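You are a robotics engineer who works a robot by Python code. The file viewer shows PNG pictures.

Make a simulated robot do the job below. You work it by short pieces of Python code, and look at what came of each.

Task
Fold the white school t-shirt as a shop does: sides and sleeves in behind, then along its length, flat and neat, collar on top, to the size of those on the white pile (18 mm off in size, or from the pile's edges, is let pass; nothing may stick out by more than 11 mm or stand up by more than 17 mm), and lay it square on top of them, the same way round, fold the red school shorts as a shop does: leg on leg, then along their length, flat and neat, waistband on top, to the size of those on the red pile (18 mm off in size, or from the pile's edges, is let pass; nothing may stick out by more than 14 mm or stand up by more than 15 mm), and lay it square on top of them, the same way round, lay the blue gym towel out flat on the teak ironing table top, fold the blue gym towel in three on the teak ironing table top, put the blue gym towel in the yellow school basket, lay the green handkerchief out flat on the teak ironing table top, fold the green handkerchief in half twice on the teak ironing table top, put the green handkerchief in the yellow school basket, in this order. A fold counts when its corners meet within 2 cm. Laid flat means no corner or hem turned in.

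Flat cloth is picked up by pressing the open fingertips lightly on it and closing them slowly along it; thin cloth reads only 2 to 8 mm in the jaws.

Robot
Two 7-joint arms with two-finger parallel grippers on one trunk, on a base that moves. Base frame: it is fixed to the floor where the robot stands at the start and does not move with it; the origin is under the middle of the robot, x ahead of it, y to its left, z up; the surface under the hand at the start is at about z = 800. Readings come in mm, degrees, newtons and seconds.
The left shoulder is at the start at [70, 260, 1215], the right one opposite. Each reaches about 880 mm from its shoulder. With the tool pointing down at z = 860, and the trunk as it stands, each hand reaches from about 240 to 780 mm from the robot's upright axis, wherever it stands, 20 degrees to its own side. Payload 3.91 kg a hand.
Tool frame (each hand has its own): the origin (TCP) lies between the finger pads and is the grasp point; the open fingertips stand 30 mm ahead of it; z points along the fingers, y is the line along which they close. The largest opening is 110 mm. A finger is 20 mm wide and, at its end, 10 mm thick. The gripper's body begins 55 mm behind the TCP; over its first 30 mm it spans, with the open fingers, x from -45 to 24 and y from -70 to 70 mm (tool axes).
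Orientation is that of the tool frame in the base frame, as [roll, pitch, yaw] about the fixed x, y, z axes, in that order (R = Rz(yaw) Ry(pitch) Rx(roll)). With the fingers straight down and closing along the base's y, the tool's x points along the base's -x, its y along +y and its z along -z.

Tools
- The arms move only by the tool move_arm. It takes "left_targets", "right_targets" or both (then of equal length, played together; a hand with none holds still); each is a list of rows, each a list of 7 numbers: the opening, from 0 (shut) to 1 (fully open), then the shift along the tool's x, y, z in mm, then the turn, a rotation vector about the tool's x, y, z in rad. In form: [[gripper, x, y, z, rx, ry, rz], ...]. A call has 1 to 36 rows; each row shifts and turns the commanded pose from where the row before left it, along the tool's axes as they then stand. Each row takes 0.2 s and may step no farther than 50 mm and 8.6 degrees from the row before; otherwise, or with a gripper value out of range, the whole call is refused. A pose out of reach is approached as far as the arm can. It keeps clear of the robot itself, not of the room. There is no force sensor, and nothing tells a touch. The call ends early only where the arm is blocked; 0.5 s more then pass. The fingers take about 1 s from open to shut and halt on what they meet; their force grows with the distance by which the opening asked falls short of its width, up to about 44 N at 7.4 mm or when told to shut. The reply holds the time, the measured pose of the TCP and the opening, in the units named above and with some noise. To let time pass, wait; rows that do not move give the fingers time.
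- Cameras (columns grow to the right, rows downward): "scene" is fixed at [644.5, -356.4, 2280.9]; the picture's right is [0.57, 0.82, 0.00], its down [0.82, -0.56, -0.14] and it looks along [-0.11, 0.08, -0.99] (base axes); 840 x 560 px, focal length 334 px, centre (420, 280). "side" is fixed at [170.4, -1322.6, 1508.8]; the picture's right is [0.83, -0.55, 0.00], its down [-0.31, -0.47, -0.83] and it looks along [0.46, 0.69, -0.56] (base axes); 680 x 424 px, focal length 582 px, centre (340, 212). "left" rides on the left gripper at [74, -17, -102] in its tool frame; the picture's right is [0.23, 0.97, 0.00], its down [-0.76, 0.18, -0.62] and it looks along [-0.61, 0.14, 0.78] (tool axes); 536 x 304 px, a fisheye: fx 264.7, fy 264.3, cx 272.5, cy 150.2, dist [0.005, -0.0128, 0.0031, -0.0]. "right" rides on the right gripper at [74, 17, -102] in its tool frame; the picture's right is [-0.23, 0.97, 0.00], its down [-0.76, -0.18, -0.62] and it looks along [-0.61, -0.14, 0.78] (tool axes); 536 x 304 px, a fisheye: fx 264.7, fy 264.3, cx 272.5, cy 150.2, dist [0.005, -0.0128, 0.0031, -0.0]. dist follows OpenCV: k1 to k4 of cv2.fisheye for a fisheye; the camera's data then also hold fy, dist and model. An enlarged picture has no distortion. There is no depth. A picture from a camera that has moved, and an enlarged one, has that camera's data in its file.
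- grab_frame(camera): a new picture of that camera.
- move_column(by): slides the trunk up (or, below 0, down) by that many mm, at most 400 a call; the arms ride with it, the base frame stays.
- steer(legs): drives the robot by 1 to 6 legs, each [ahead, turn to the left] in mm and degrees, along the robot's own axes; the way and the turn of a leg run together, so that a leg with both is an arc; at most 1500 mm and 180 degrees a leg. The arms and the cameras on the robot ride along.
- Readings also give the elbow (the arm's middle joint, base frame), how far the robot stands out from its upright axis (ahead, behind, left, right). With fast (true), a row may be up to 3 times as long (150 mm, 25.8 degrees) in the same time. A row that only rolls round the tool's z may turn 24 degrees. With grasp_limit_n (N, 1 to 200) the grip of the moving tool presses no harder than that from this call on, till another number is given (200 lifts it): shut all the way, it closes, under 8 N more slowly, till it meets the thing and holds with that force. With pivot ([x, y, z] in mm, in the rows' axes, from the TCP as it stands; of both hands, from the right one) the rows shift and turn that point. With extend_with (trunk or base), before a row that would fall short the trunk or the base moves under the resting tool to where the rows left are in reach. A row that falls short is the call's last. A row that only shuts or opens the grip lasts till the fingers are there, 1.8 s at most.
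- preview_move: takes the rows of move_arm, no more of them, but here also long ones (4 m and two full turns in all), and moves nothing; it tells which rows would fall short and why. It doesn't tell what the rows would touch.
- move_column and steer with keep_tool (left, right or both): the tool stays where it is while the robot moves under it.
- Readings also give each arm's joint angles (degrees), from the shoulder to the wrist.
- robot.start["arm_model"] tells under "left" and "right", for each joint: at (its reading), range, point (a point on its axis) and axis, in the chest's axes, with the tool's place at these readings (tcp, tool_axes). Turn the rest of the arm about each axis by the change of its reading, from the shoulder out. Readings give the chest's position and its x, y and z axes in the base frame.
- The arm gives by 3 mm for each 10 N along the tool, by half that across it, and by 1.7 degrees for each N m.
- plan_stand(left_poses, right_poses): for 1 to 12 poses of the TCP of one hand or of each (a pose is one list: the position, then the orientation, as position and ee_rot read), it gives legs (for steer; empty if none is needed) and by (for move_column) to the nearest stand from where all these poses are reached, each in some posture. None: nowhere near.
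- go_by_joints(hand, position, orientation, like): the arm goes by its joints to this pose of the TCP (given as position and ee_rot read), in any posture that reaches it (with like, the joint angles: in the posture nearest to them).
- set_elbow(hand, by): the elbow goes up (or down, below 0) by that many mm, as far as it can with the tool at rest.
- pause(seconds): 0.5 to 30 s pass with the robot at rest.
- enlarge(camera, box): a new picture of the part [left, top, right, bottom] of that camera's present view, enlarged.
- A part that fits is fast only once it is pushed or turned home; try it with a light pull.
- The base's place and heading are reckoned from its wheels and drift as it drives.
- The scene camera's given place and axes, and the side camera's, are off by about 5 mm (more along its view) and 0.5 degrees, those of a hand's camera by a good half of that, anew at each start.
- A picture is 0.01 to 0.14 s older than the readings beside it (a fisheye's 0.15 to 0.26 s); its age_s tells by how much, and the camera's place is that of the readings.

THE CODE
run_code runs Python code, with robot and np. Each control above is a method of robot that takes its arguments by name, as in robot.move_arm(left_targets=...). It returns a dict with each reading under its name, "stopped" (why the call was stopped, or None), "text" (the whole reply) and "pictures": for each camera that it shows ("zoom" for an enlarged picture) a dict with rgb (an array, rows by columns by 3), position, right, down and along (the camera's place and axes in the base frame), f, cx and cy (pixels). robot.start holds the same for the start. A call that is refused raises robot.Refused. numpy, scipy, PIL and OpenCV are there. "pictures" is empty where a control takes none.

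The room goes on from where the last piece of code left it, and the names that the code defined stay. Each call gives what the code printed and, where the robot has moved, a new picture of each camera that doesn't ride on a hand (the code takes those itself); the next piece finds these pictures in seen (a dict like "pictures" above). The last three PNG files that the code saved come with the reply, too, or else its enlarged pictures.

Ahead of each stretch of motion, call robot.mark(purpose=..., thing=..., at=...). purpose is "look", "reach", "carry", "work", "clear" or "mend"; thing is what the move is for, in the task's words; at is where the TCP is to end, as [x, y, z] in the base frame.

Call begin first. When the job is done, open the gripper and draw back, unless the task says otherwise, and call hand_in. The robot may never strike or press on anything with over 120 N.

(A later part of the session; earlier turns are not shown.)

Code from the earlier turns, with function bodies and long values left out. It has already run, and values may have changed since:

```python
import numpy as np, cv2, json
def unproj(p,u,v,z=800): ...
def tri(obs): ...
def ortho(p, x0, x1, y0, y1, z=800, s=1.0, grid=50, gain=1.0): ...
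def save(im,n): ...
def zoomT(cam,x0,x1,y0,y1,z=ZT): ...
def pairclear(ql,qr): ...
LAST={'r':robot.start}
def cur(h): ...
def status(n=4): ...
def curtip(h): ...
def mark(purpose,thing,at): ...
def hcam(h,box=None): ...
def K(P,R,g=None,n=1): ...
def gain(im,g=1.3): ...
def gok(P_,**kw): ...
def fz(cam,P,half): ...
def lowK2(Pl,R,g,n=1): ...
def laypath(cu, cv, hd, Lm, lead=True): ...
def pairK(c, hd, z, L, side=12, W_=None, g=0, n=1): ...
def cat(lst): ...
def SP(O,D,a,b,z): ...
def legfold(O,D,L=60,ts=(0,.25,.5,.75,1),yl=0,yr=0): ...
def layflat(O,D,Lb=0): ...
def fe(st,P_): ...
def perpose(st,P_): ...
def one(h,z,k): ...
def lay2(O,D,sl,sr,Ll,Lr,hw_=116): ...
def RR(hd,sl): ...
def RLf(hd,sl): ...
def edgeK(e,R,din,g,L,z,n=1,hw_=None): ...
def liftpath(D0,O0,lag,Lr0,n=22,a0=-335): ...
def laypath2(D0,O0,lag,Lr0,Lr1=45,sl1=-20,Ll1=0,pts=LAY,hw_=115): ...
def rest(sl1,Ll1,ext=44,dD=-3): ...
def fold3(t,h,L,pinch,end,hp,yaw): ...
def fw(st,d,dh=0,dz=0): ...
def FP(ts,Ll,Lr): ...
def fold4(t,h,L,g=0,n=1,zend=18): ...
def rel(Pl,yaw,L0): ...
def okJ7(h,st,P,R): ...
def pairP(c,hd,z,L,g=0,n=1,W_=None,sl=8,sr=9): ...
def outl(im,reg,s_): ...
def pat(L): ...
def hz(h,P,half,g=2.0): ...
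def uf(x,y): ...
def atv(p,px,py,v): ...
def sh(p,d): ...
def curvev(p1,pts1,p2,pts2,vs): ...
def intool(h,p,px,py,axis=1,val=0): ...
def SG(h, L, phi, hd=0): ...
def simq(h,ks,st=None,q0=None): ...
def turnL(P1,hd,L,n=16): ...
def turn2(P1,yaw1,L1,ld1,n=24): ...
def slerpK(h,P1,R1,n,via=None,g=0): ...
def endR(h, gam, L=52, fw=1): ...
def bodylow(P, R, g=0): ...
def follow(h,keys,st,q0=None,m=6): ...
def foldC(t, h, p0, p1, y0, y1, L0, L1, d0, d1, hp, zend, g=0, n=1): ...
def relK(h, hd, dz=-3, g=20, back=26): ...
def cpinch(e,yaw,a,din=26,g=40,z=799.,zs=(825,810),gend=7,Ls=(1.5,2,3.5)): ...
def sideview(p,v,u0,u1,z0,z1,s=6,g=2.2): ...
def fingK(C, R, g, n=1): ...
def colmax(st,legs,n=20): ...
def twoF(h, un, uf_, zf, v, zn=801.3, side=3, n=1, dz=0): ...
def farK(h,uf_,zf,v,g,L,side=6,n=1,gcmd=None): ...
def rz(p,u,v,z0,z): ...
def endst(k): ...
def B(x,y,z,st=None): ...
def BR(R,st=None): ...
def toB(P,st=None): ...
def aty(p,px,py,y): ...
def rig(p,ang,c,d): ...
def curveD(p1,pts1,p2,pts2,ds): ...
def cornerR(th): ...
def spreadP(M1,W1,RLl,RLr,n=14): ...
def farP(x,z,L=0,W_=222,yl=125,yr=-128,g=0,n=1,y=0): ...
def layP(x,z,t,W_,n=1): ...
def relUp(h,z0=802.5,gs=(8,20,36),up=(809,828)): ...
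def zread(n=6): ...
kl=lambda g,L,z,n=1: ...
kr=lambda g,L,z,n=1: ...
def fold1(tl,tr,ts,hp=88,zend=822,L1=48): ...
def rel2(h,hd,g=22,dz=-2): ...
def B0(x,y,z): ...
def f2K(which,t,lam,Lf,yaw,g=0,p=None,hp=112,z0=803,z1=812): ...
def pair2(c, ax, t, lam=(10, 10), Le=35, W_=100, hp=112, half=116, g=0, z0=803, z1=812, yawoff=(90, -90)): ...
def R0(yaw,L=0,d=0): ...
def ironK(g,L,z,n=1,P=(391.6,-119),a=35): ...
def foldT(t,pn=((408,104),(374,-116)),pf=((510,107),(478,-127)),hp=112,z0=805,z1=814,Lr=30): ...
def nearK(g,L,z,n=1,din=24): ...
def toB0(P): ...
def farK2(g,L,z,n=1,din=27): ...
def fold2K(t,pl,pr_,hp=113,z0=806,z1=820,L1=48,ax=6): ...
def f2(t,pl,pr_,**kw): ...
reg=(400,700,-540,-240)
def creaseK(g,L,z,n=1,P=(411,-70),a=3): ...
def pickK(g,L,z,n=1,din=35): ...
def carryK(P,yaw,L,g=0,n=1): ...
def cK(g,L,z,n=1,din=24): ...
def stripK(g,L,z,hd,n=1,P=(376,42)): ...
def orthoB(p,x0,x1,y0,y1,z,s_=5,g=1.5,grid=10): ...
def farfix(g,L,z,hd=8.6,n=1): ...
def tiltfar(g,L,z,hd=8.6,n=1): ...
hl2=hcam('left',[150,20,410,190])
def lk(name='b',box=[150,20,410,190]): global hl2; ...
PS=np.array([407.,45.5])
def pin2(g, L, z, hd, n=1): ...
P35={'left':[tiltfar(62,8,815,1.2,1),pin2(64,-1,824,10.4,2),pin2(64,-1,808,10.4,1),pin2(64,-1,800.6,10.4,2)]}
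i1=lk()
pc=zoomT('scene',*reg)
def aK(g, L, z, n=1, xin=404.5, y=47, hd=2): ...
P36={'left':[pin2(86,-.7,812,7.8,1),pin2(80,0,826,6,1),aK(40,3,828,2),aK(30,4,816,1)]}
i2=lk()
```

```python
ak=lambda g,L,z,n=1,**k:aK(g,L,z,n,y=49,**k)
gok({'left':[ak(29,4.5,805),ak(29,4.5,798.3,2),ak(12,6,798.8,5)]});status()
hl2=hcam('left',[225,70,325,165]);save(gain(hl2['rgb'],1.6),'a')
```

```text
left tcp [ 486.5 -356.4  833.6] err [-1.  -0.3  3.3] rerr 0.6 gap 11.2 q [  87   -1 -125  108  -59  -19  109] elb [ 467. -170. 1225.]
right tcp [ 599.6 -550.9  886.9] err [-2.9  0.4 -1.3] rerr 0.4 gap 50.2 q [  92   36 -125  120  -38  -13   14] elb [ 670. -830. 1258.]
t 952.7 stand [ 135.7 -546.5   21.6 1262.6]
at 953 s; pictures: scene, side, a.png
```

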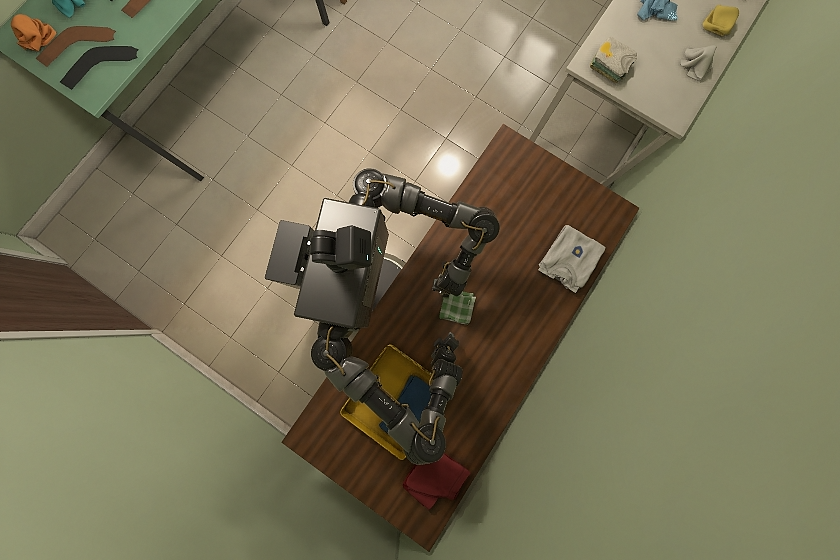

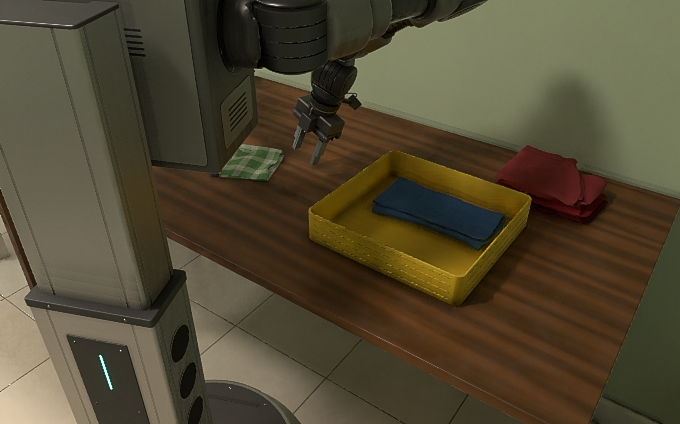

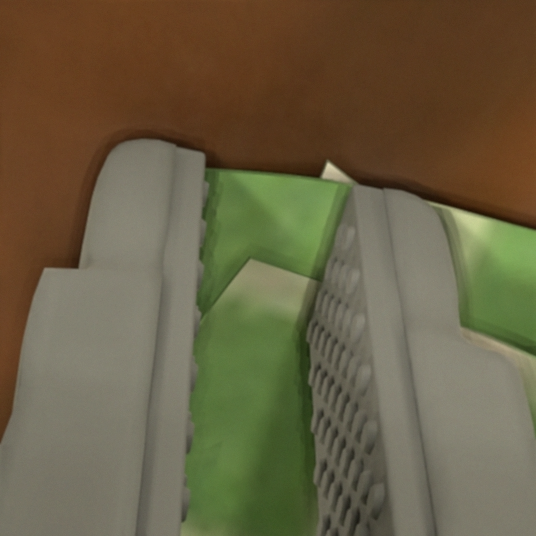

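```python
ak=lambda g,L,z,n=1,xin=409.5:aK(g,L,z,n,y=49,xin=xin)
gok({'left':[ak(12,6,806,1,404.5),ak(19,8,806,2),ak(19,8,798.3,2),ak(12,10,798.2,3),ak(7,13,798,3)]});status()
hl2=hcam('left',[225,70,325,165]);save(gain(hl2['rgb'],1.6),'a')
```

```text
left tcp [ 489.6 -356.7  833.2] err [-1.5 -2.   2.9] rerr 0.3 gap 7.0 q [  87   -4 -126  111  -62  -27  114] elb [ 470. -188. 1224.]
right tcp [ 599.6 -551.1  887. ] err [-2.9  0.2 -1.2] rerr 0.4 gap 50.2 q [  92   36 -125  120  -38  -13   14] elb [ 670. -830. 1258.]
t 955.4 stand [ 135.7 -546.9   21.6 1262.6]
at 955 s; pictures: scene, side, a.png
```

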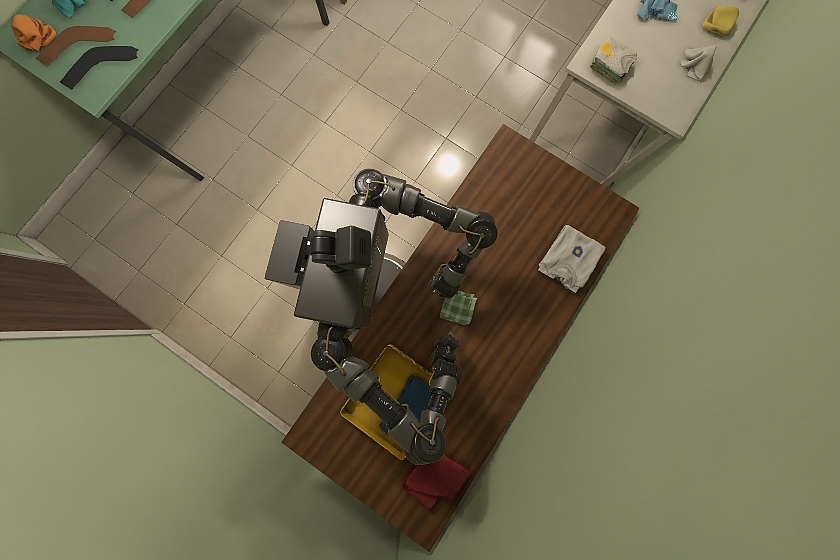

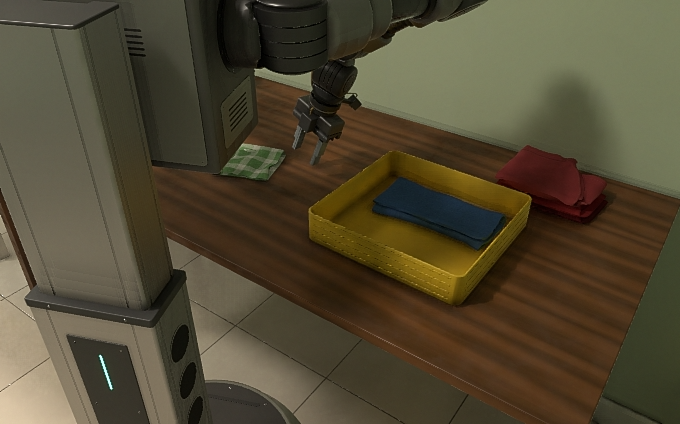

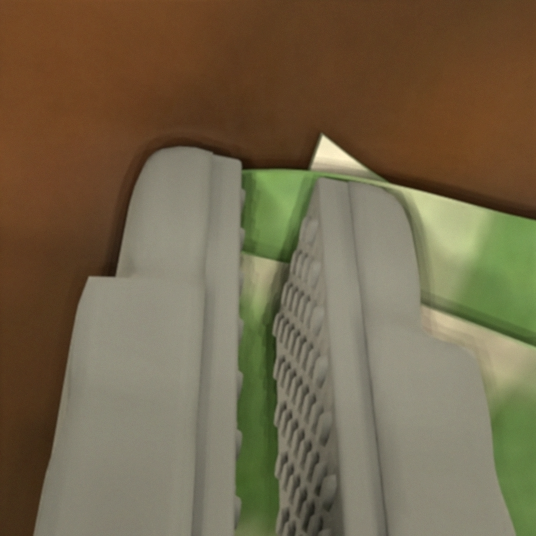

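```python
gok({'left':[ak(7,12,806,1),ak(24,6,818,2,414)]});status()
hl2=hcam('left',[205,50,345,175]);save(gain(hl2['rgb'],1.6),'a');save(orthoB(hl2,360,460,0,90,803,8),'b')
ps=fz('side',B0(420,-10,810),50);save(gain(ps['rgb'],1.4),'c')
```

```text
left tcp [ 490.4 -355.2  850.7] err [-0.4 -0.1  0.6] rerr 0.4 gap 23.9 q [  89   -1 -123  110  -61  -18  110] elb [ 468. -166. 1238.]
right tcp [ 600.  -550.8  886.8] err [-2.5  0.5 -1.4] rerr 0.4 gap 50.2 q [  92   36 -125  120  -38  -13   14] elb [ 670. -830. 1258.]
t 956.5 stand [ 136.3 -546.4   21.6 1262.5]
at 957 s; pictures: scene, side, a.png, b.png, c.png
```

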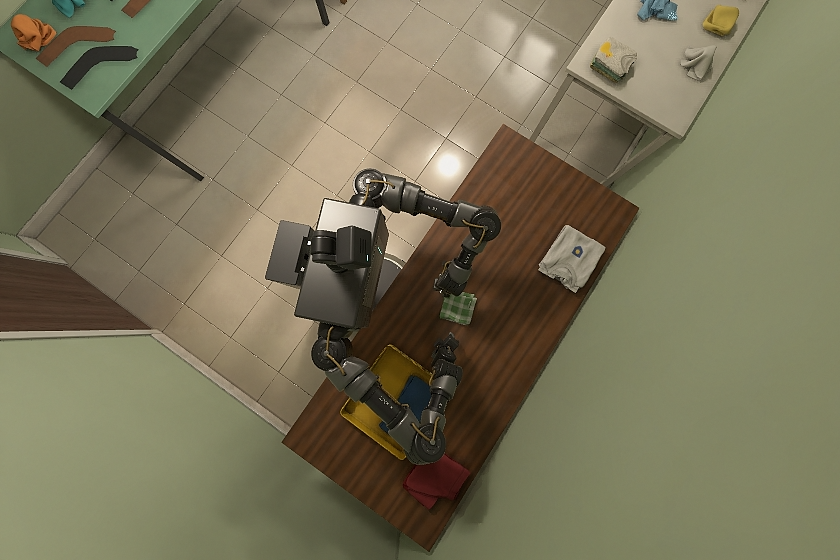

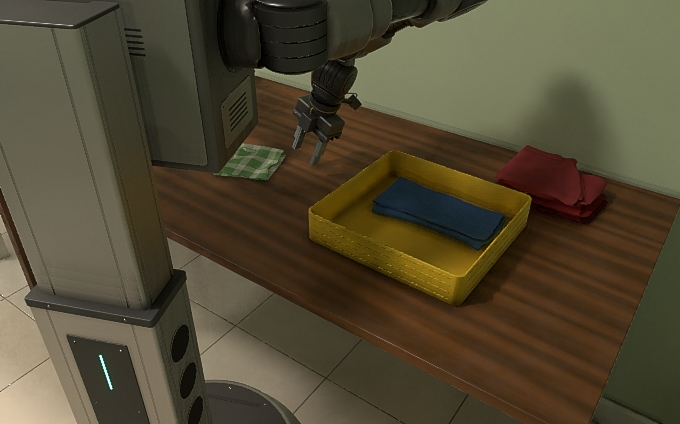

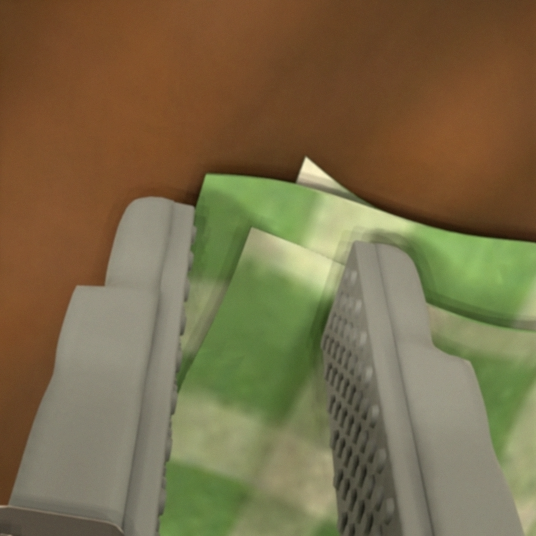

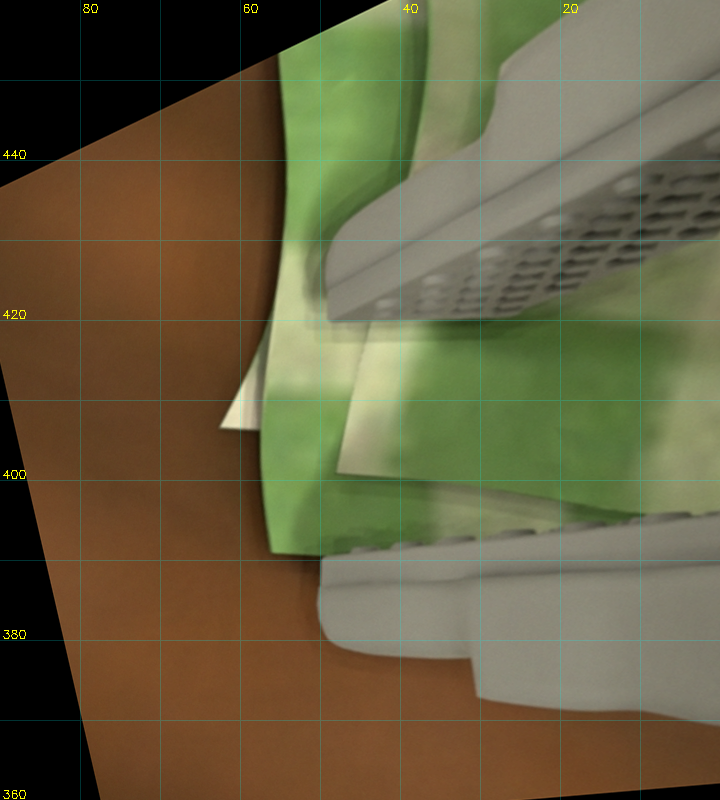

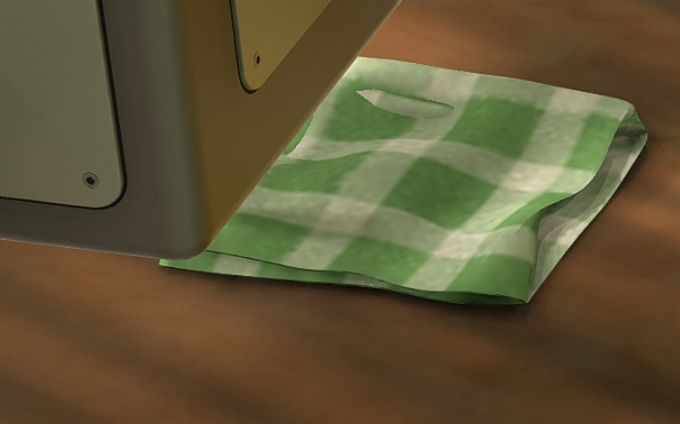

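```python
X,e=tri([(hl2,205,175),(ps,160,266)]);print('A',toB0(X).round(1),e,[toB0(unproj(hl2,205,175,z)).round(1) for z in(801,805)],[toB0(unproj(ps,160,266,z)).round(1) for z in(798,802)])
a1=fz('side',B0(395,25,803),16);save(gain(a1['rgb'],1.8),'a')
pc=zoomT('scene',*reg);save(ortho(pc,*reg,806,2.8,20,1.3),'c')
hr=hz('right',B0(400,-60,805),70);save(gain(hr['rgb'],1.5),'b')
```

```text
A [392.9  51.4 795. ] [0.995182793892698, 0.9951827938927587] [array([391.3,  54.9, 801. ]), array([390.6,  56.8, 805. ])] [array([389.6,  48.6, 798. ]), array([383.5,  45.3, 802. ])]
at 957 s; pictures: a.png, c.png, b.png
```

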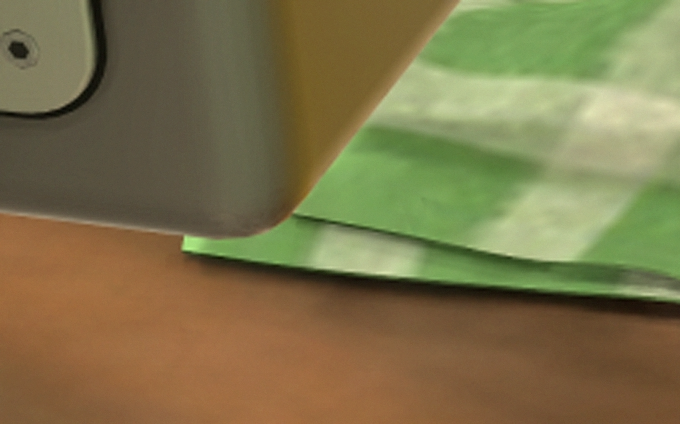

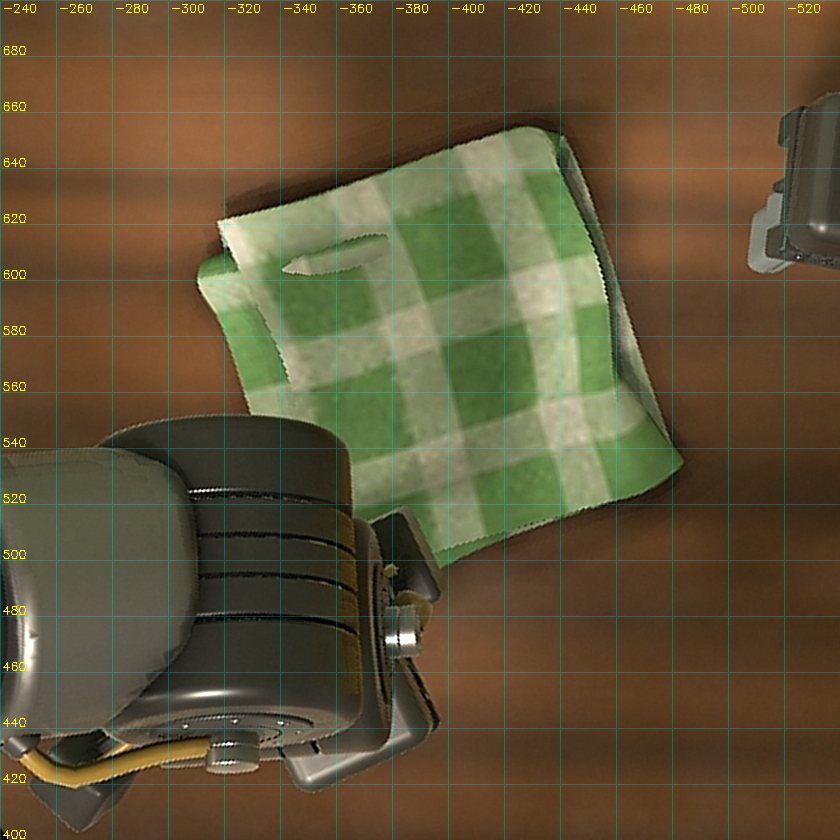

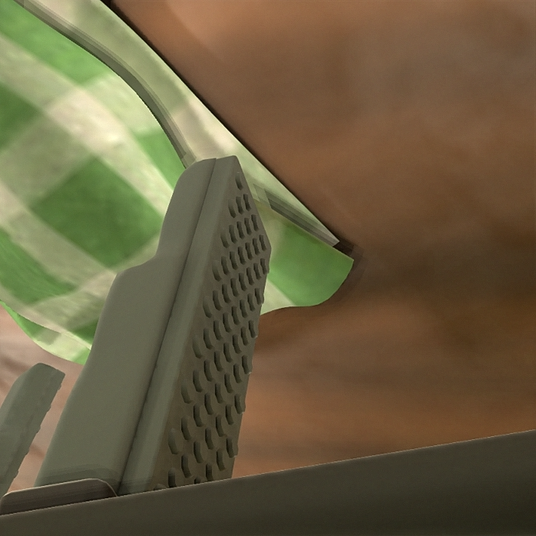

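```python
PS=np.array([413.5,69.])
P37={'left':[pin2(50,2,826,-2,2),pin2(76,0.01,822,-5,2),pin2(76,.01,810,-5,1)]}
mark('mend','green handkerchief',pin2(76,.01,799,-5,1)[0])
gok(P37);status()
hl2=hcam('left',[150,20,410,190]);save(gain(hl2['rgb'],1.5),'a');save(orthoB(hl2,370,550,20,100,801.5,5),'b')
```

```text
left tcp [ 530.2 -320.8  841.5] err [-3.1 -1.1  1.5] rerr 0.3 gap 76.0 q [  89    4 -124   98  -56   -6   88] elb [ 458. -138. 1237.]
right tcp [ 599.9 -550.9  886.8] err [-2.6  0.4 -1.4] rerr 0.4 gap 50.2 q [  92   36 -125  120  -38  -13   14] elb [ 670. -830. 1258.]
t 958.1 stand [ 136.2 -546.6   21.6 1262.5]
at 958 s; pictures: scene, side, a.png, b.png
```

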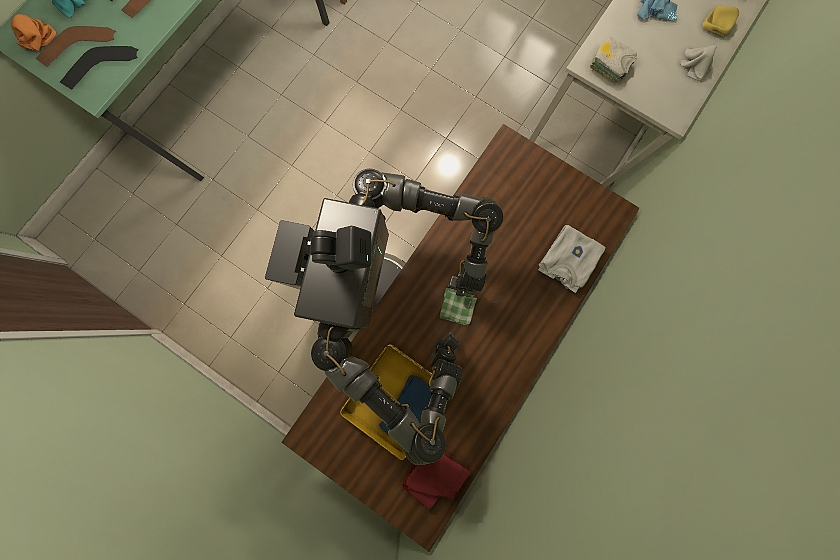

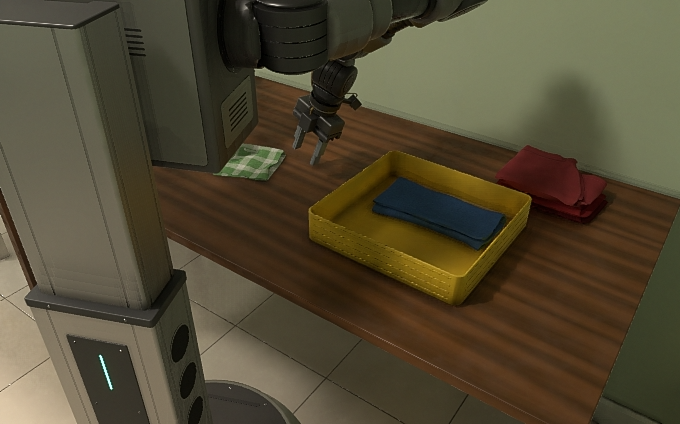

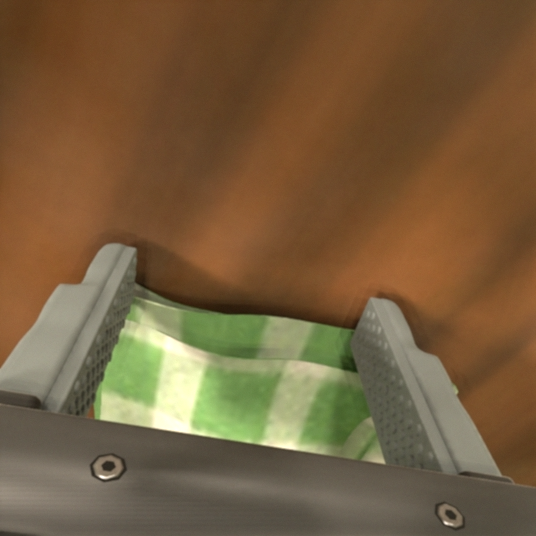

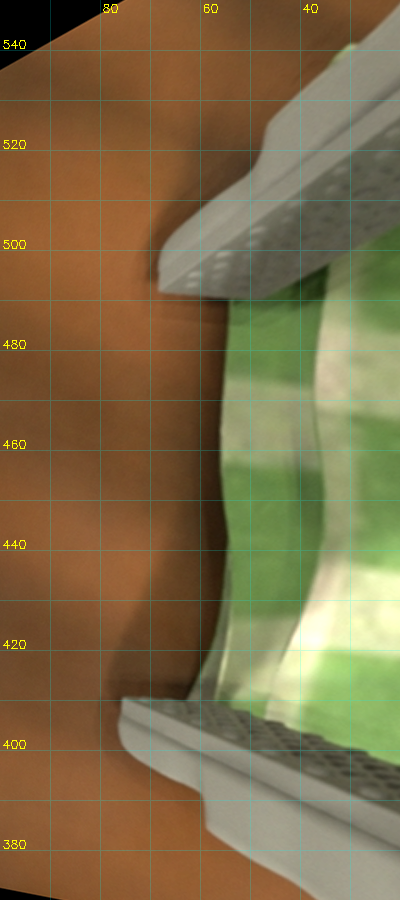

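```python
PS=np.array([414.,67.8])
gok({'left':[pin2(76,.01,804,-6.5,1),pin2(76,.01,798.3,-6.5,2)]});status()
hl2=hcam('left',[150,20,410,190]);i1=orthoB(hl2,370,550,20,100,801.5,5)
gok({'left':[pin2(84,.01,798.3,-6.2,3)]})
hl2=hcam('left',[150,20,410,190]);save(gain(hl2['rgb'],1.5),'a');save(np.hstack([i1,orthoB(hl2,370,550,20,100,801.5,5)]),'b')
ps=fz('side',B0(420,-10,810),50);save(gain(ps['rgb'],1.4),'c')
```

```text
left tcp [ 533.  -323.4  831.4] err [-1.5 -1.9  3.1] rerr 0.5 gap 76.0 q [  88    3 -124   96  -56   -6   85] elb [ 459. -142. 1228.]
right tcp [ 599.2 -550.8  887.2] err [-3.3  0.4 -1. ] rerr 0.4 gap 50.2 q [  92   36 -125  120  -38  -13   14] elb [ 670. -830. 1258.]
t 958.9 stand [ 135.2 -546.5   21.6 1262.7]
at 960 s; pictures: scene, side, a.png, b.png, c.png
```

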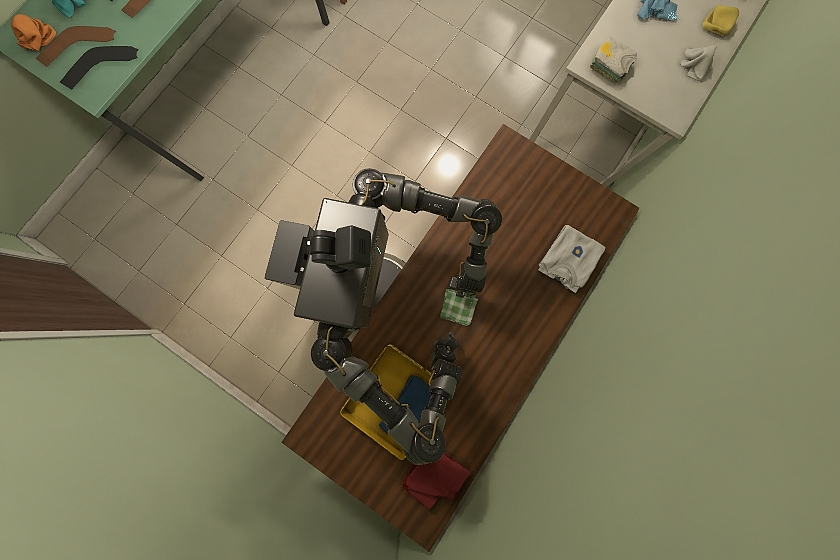

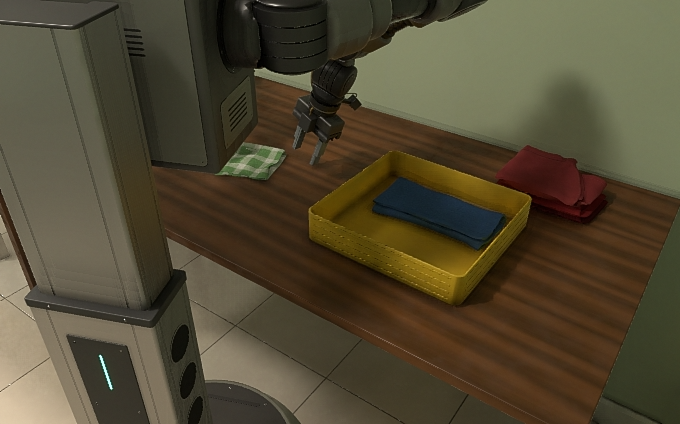

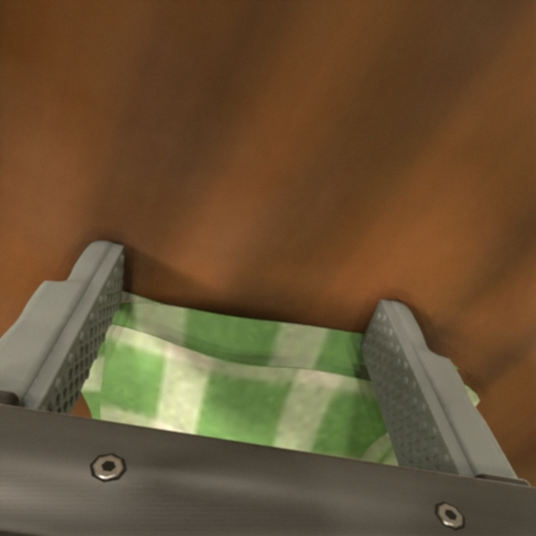

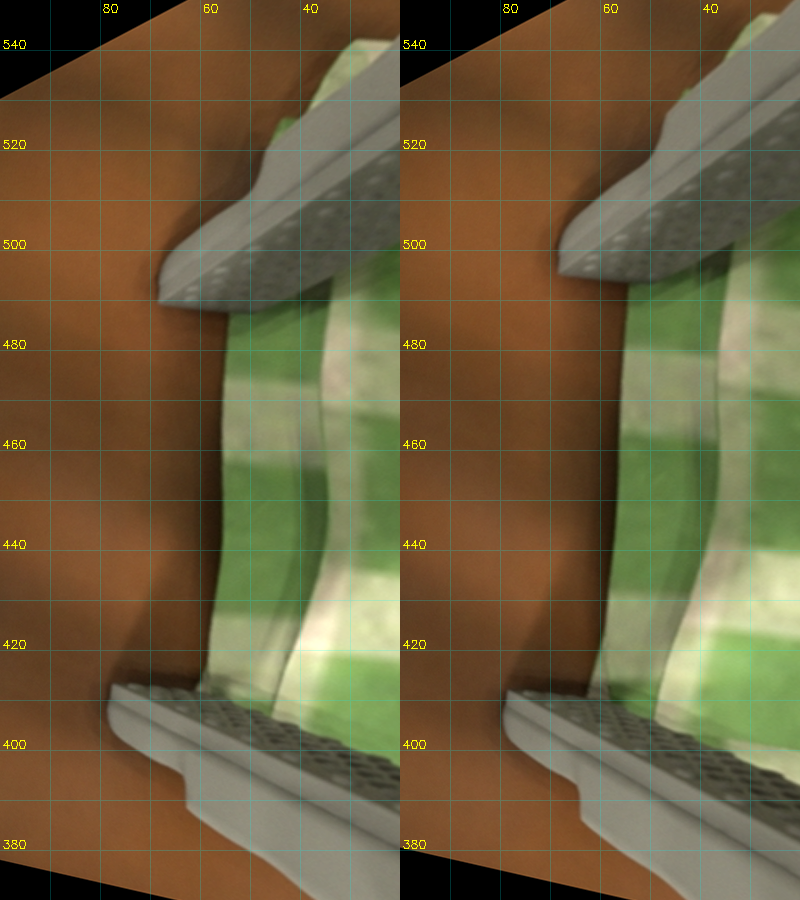

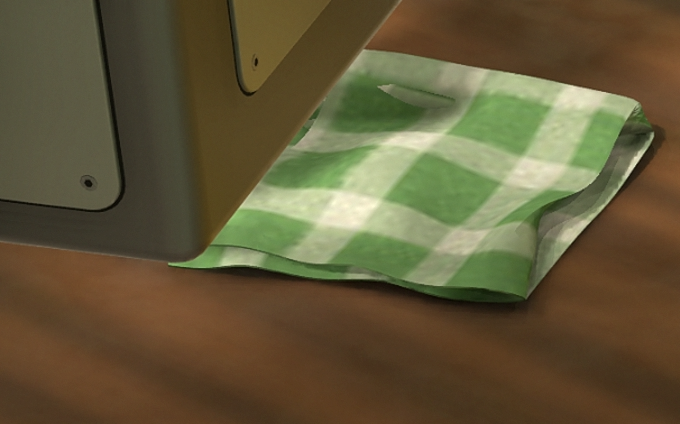

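```python
import inspect
status()
p=hcam('left',[150,20,410,190])
```

```text
left tcp [ 536.2 -322.8  831.7] err [-2.1 -2.5  3.4] rerr 0.6 gap 83.4 q [  88    3 -124   96  -56   -6   85] elb [ 459. -142. 1228.]
right tcp [ 599.2 -551.   887. ] err [-3.3  0.3 -1.2] rerr 0.4 gap 50.2 q [  92   36 -125  120  -38  -13   14] elb [ 668. -836. 1257.]
t 959.8 stand [ 135.2 -546.8   21.6 1262.5]
at 960 s; pictures: 2274_zoom.png
```

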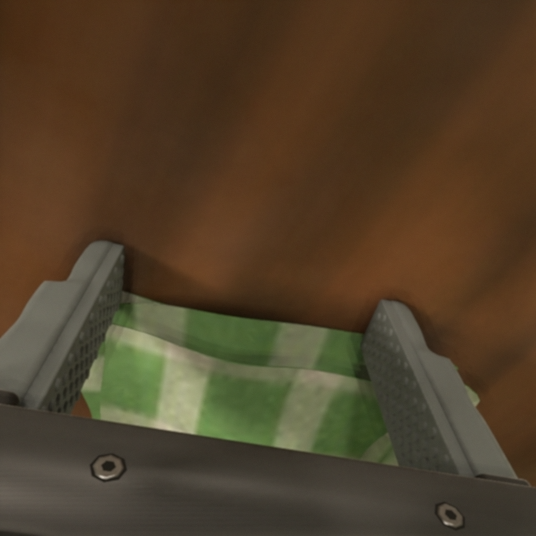

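```python
P=curtip('left');R=cur('left')[1]
print(toB0(P))
mark('clear','green handkerchief',B0(450,60,850))
gok({'left':[pin2(84,.01,812,-6.2),K(B0(450,62,850),R,70,2)]})
p=hcam('left',[130,10,450,220])
im=orthoB(p,370,560,-100,100,803,4)
save(im,'o.png')
ps=zoomT('scene',430,680,-480,-240)
save(orthoB(ps,370,560,-110,100,800,4),'s.png')
```

```text
[455.75  63.26 798.31]
at 961 s; pictures: scene, side, o.png.png, s.png.png
```

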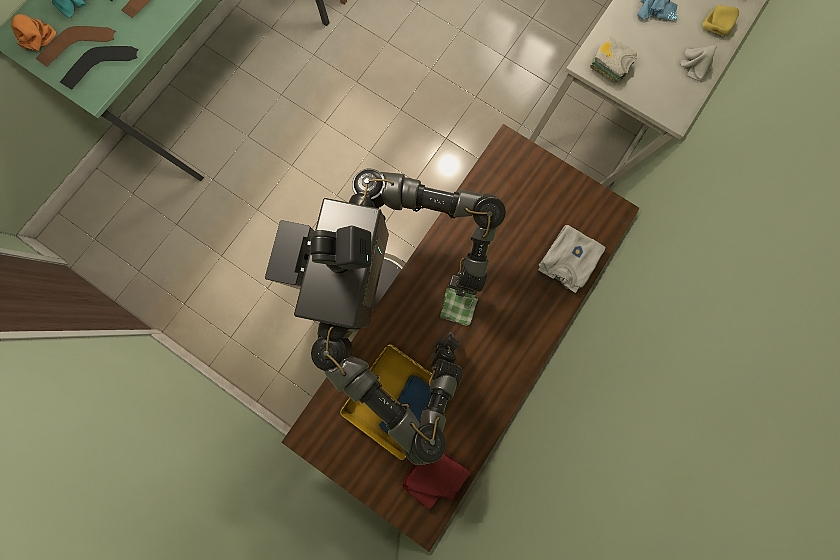

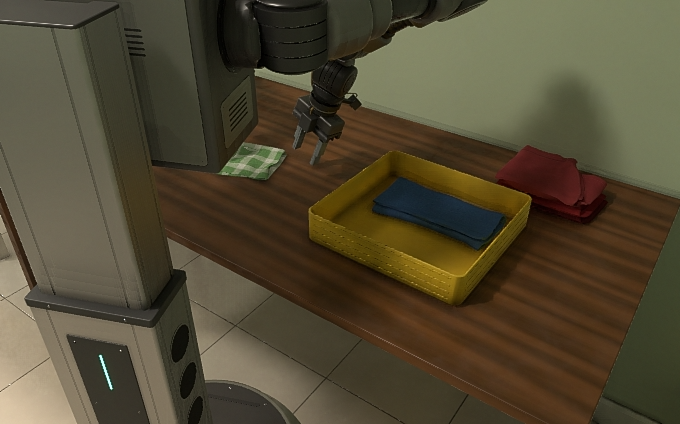

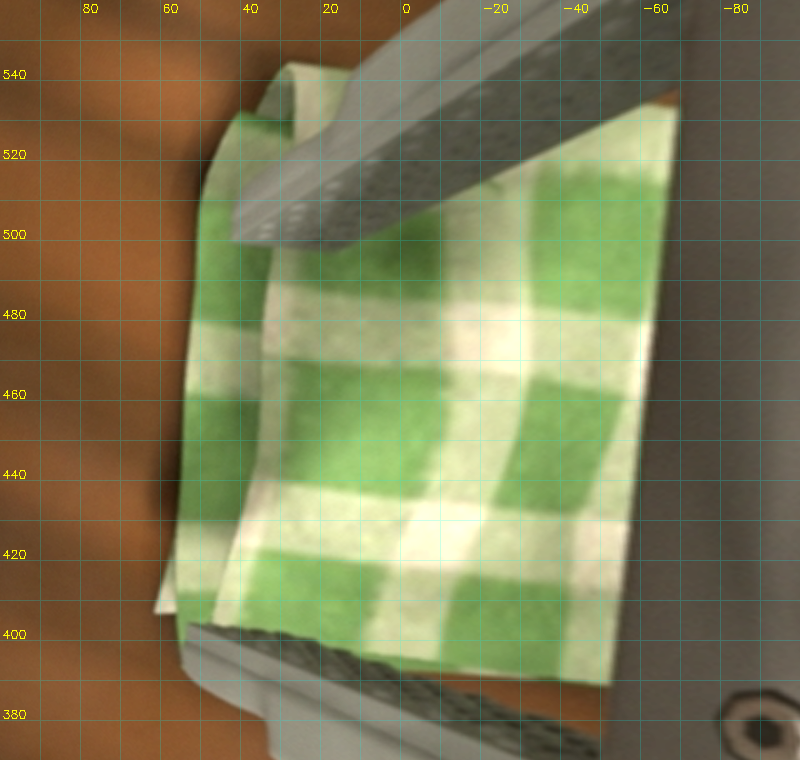

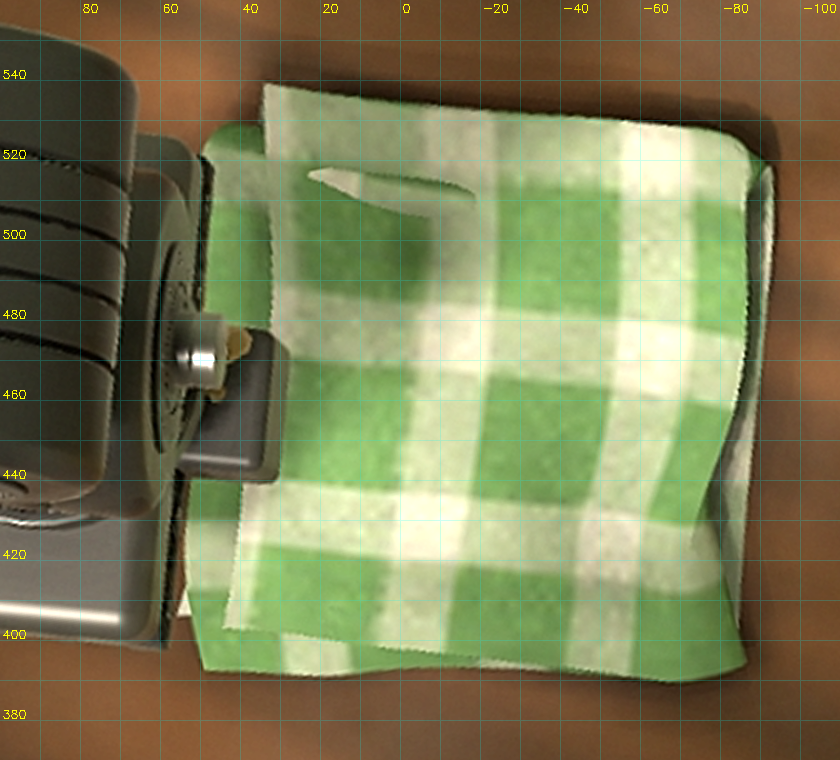

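```python
hd=-5.;d=np.array([np.cos(np.radians(hd)),np.sin(np.radians(hd))]);G=46
PC=np.array([416.,-2.])+d*G/2;RG=R0(hd+90,0,0)
mark('reach','green handkerchief',B0(*PC,831))
ks=[K(B0(444,30,842),RG,58,1),K(B0(*PC+[0,4],826),RG,G,1),K(B0(*PC,812),RG,G,1)]
print(simq('left',ks))
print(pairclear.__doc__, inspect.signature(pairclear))
gok({'left':ks})
status()
p=hcam('left',[150,20,410,190]);pr=hcam('right',[130,20,430,200])
```

```text
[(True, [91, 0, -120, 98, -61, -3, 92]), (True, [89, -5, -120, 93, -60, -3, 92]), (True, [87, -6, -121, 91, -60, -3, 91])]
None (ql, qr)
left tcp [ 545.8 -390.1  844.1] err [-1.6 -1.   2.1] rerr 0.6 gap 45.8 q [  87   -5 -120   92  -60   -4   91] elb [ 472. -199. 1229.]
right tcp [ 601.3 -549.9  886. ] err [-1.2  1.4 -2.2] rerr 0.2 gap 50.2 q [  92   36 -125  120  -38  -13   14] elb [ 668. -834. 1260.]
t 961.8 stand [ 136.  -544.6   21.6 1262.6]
at 962 s; pictures: scene, side, 2282_zoom.png, 2283_zoom.png
```

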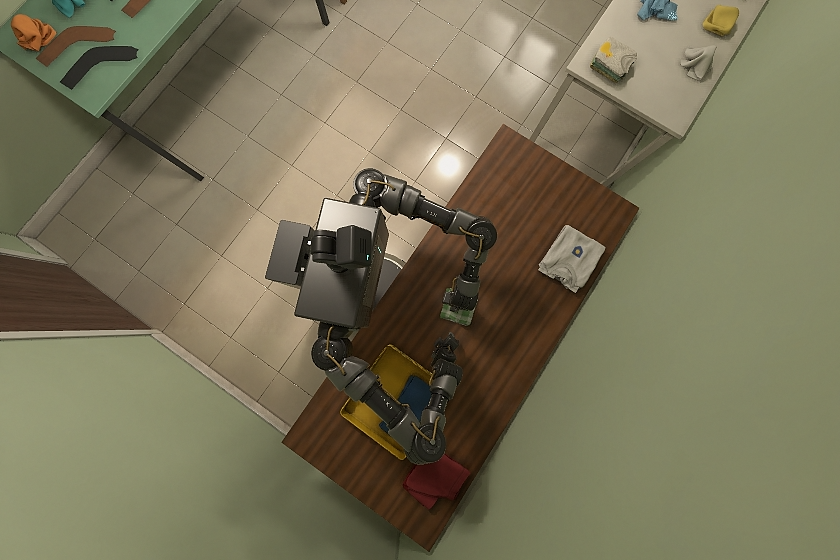

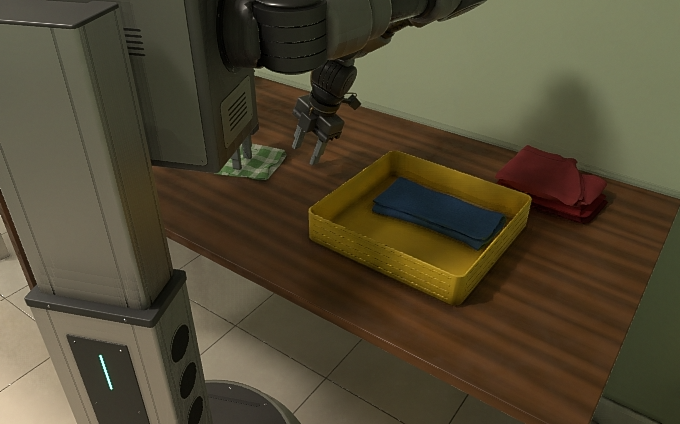

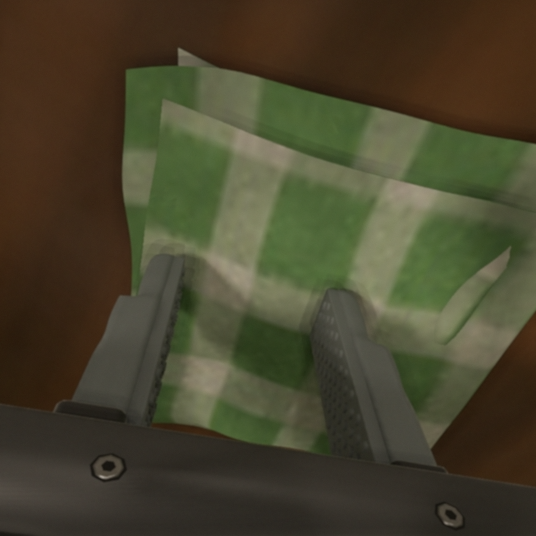

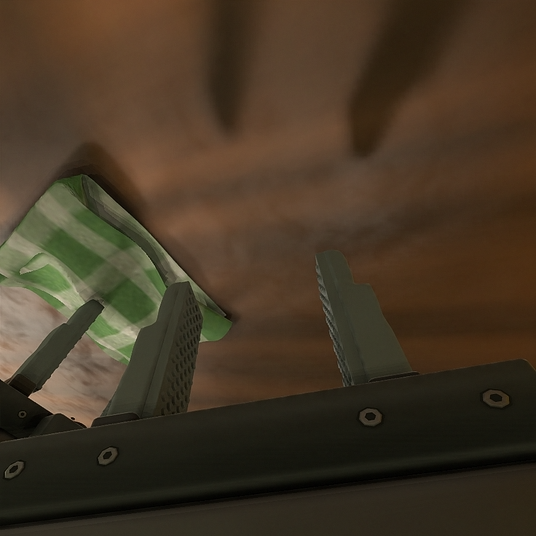

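```python
PC=np.array([419.5,-2.])+d*G/2
gok({'left':[K(B0(*PC,805),RG,G,1),K(B0(*PC,799.8),RG,G,2)]})
status()
p0=hcam('left',[150,20,410,190])
gok({'left':[K(B0(*PC,799.8),RG,G-7,1),K(B0(*PC,799.8),RG,G-14,1),K(B0(*PC,799.8),RG,G-21,1)]})
status()
p=hcam('left',[150,20,410,190]);pr=hcam('right',[130,40,300,160])
```

```text
left tcp [ 549.6 -387.6  833.6] err [-1.2  0.1  3.8] rerr 0.6 gap 45.8 q [  86   -6 -120   89  -60   -4   89] elb [ 477. -200. 1220.]
right tcp [ 600.3 -550.9  886.5] err [-2.2  0.4 -1.7] rerr 0.4 gap 50.2 q [  92   36 -125  120  -38  -13   14] elb [ 668. -834. 1260.]
t 962.7 stand [ 135.6 -545.9   21.6 1263.9]
left tcp [ 549.9 -390.1  833.8] err [-0.8 -2.4  4. ] rerr 0.5 gap 23.9 q [  86   -6 -120   89  -60   -4   89] elb [ 477. -200. 1220.]
right tcp [ 600.6 -550.9  886.3] err [-1.9  0.4 -1.9] rerr 0.4 gap 50.2 q [  92   36 -125  120  -38  -13   14] elb [ 668. -834. 1260.]
t 964.3 stand [ 136.  -545.9   21.6 1263.7]
at 964 s; pictures: scene, side, 2287_zoom.png, 2290_zoom.png, 2291_zoom.png
```

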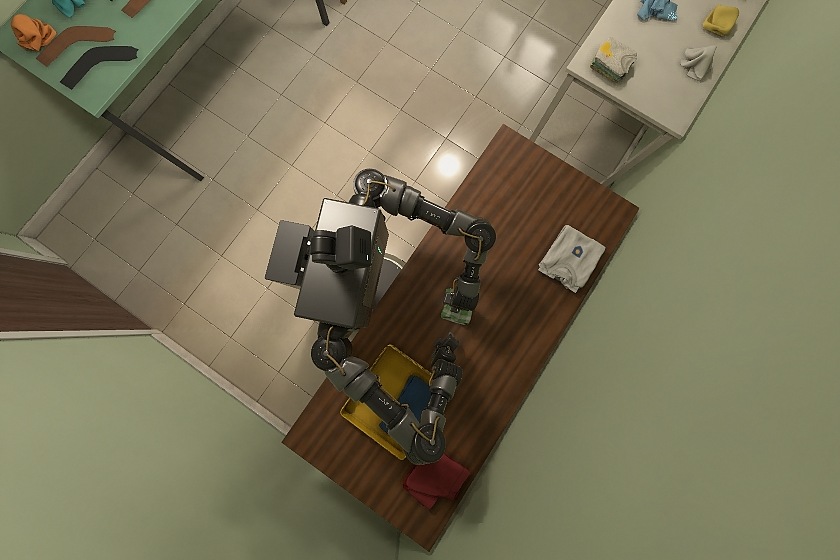

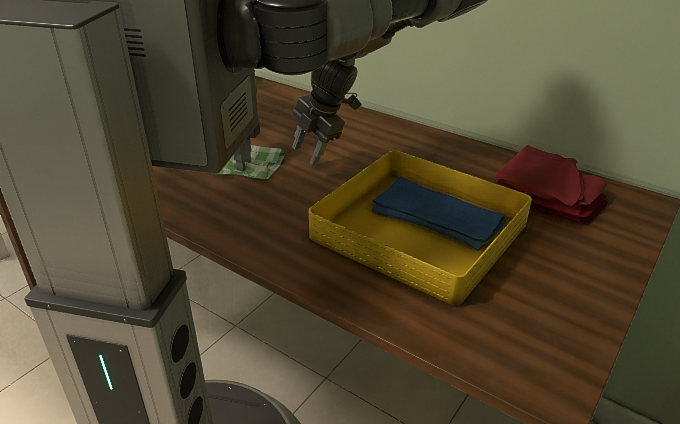

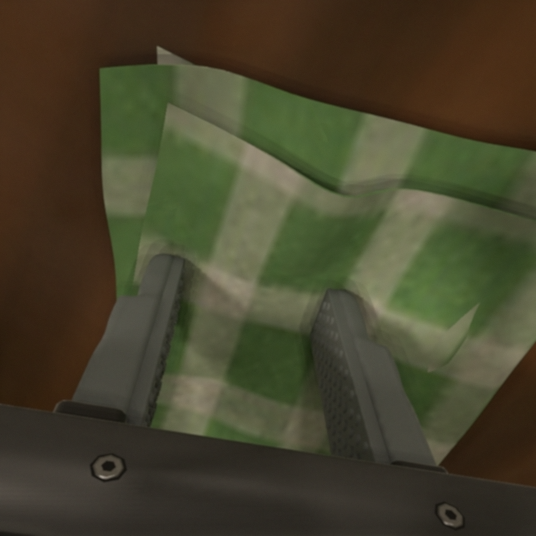

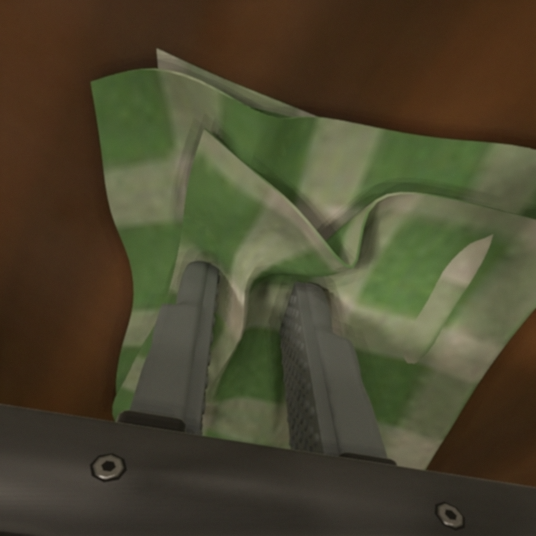

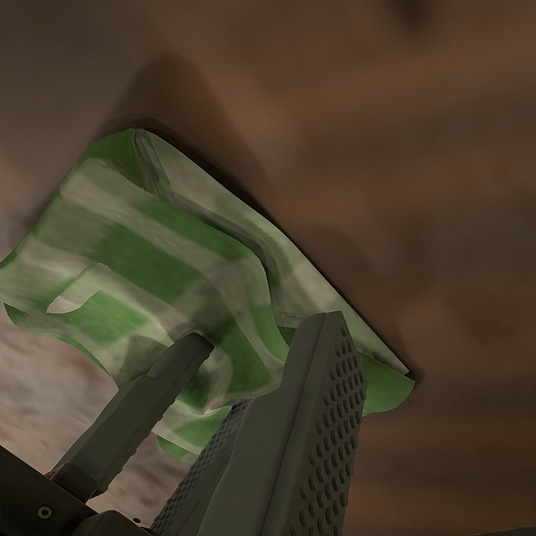

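```python
im0=orthoB(p0,370,530,-80,80,803,4);im1=orthoB(p,370,530,-80,80,803,4)
save(np.hstack([im0,im1]),'o')
pz=fz('side',B0(455,-20,805),95)
ps=zoomT('scene',430,680,-480,-240)
save(orthoB(ps,370,560,-110,100,800,4),'s')
save(gain(pz['rgb'],1.4),'z')
```

```text
at 964 s; pictures: o.png, s.png, z.png
```

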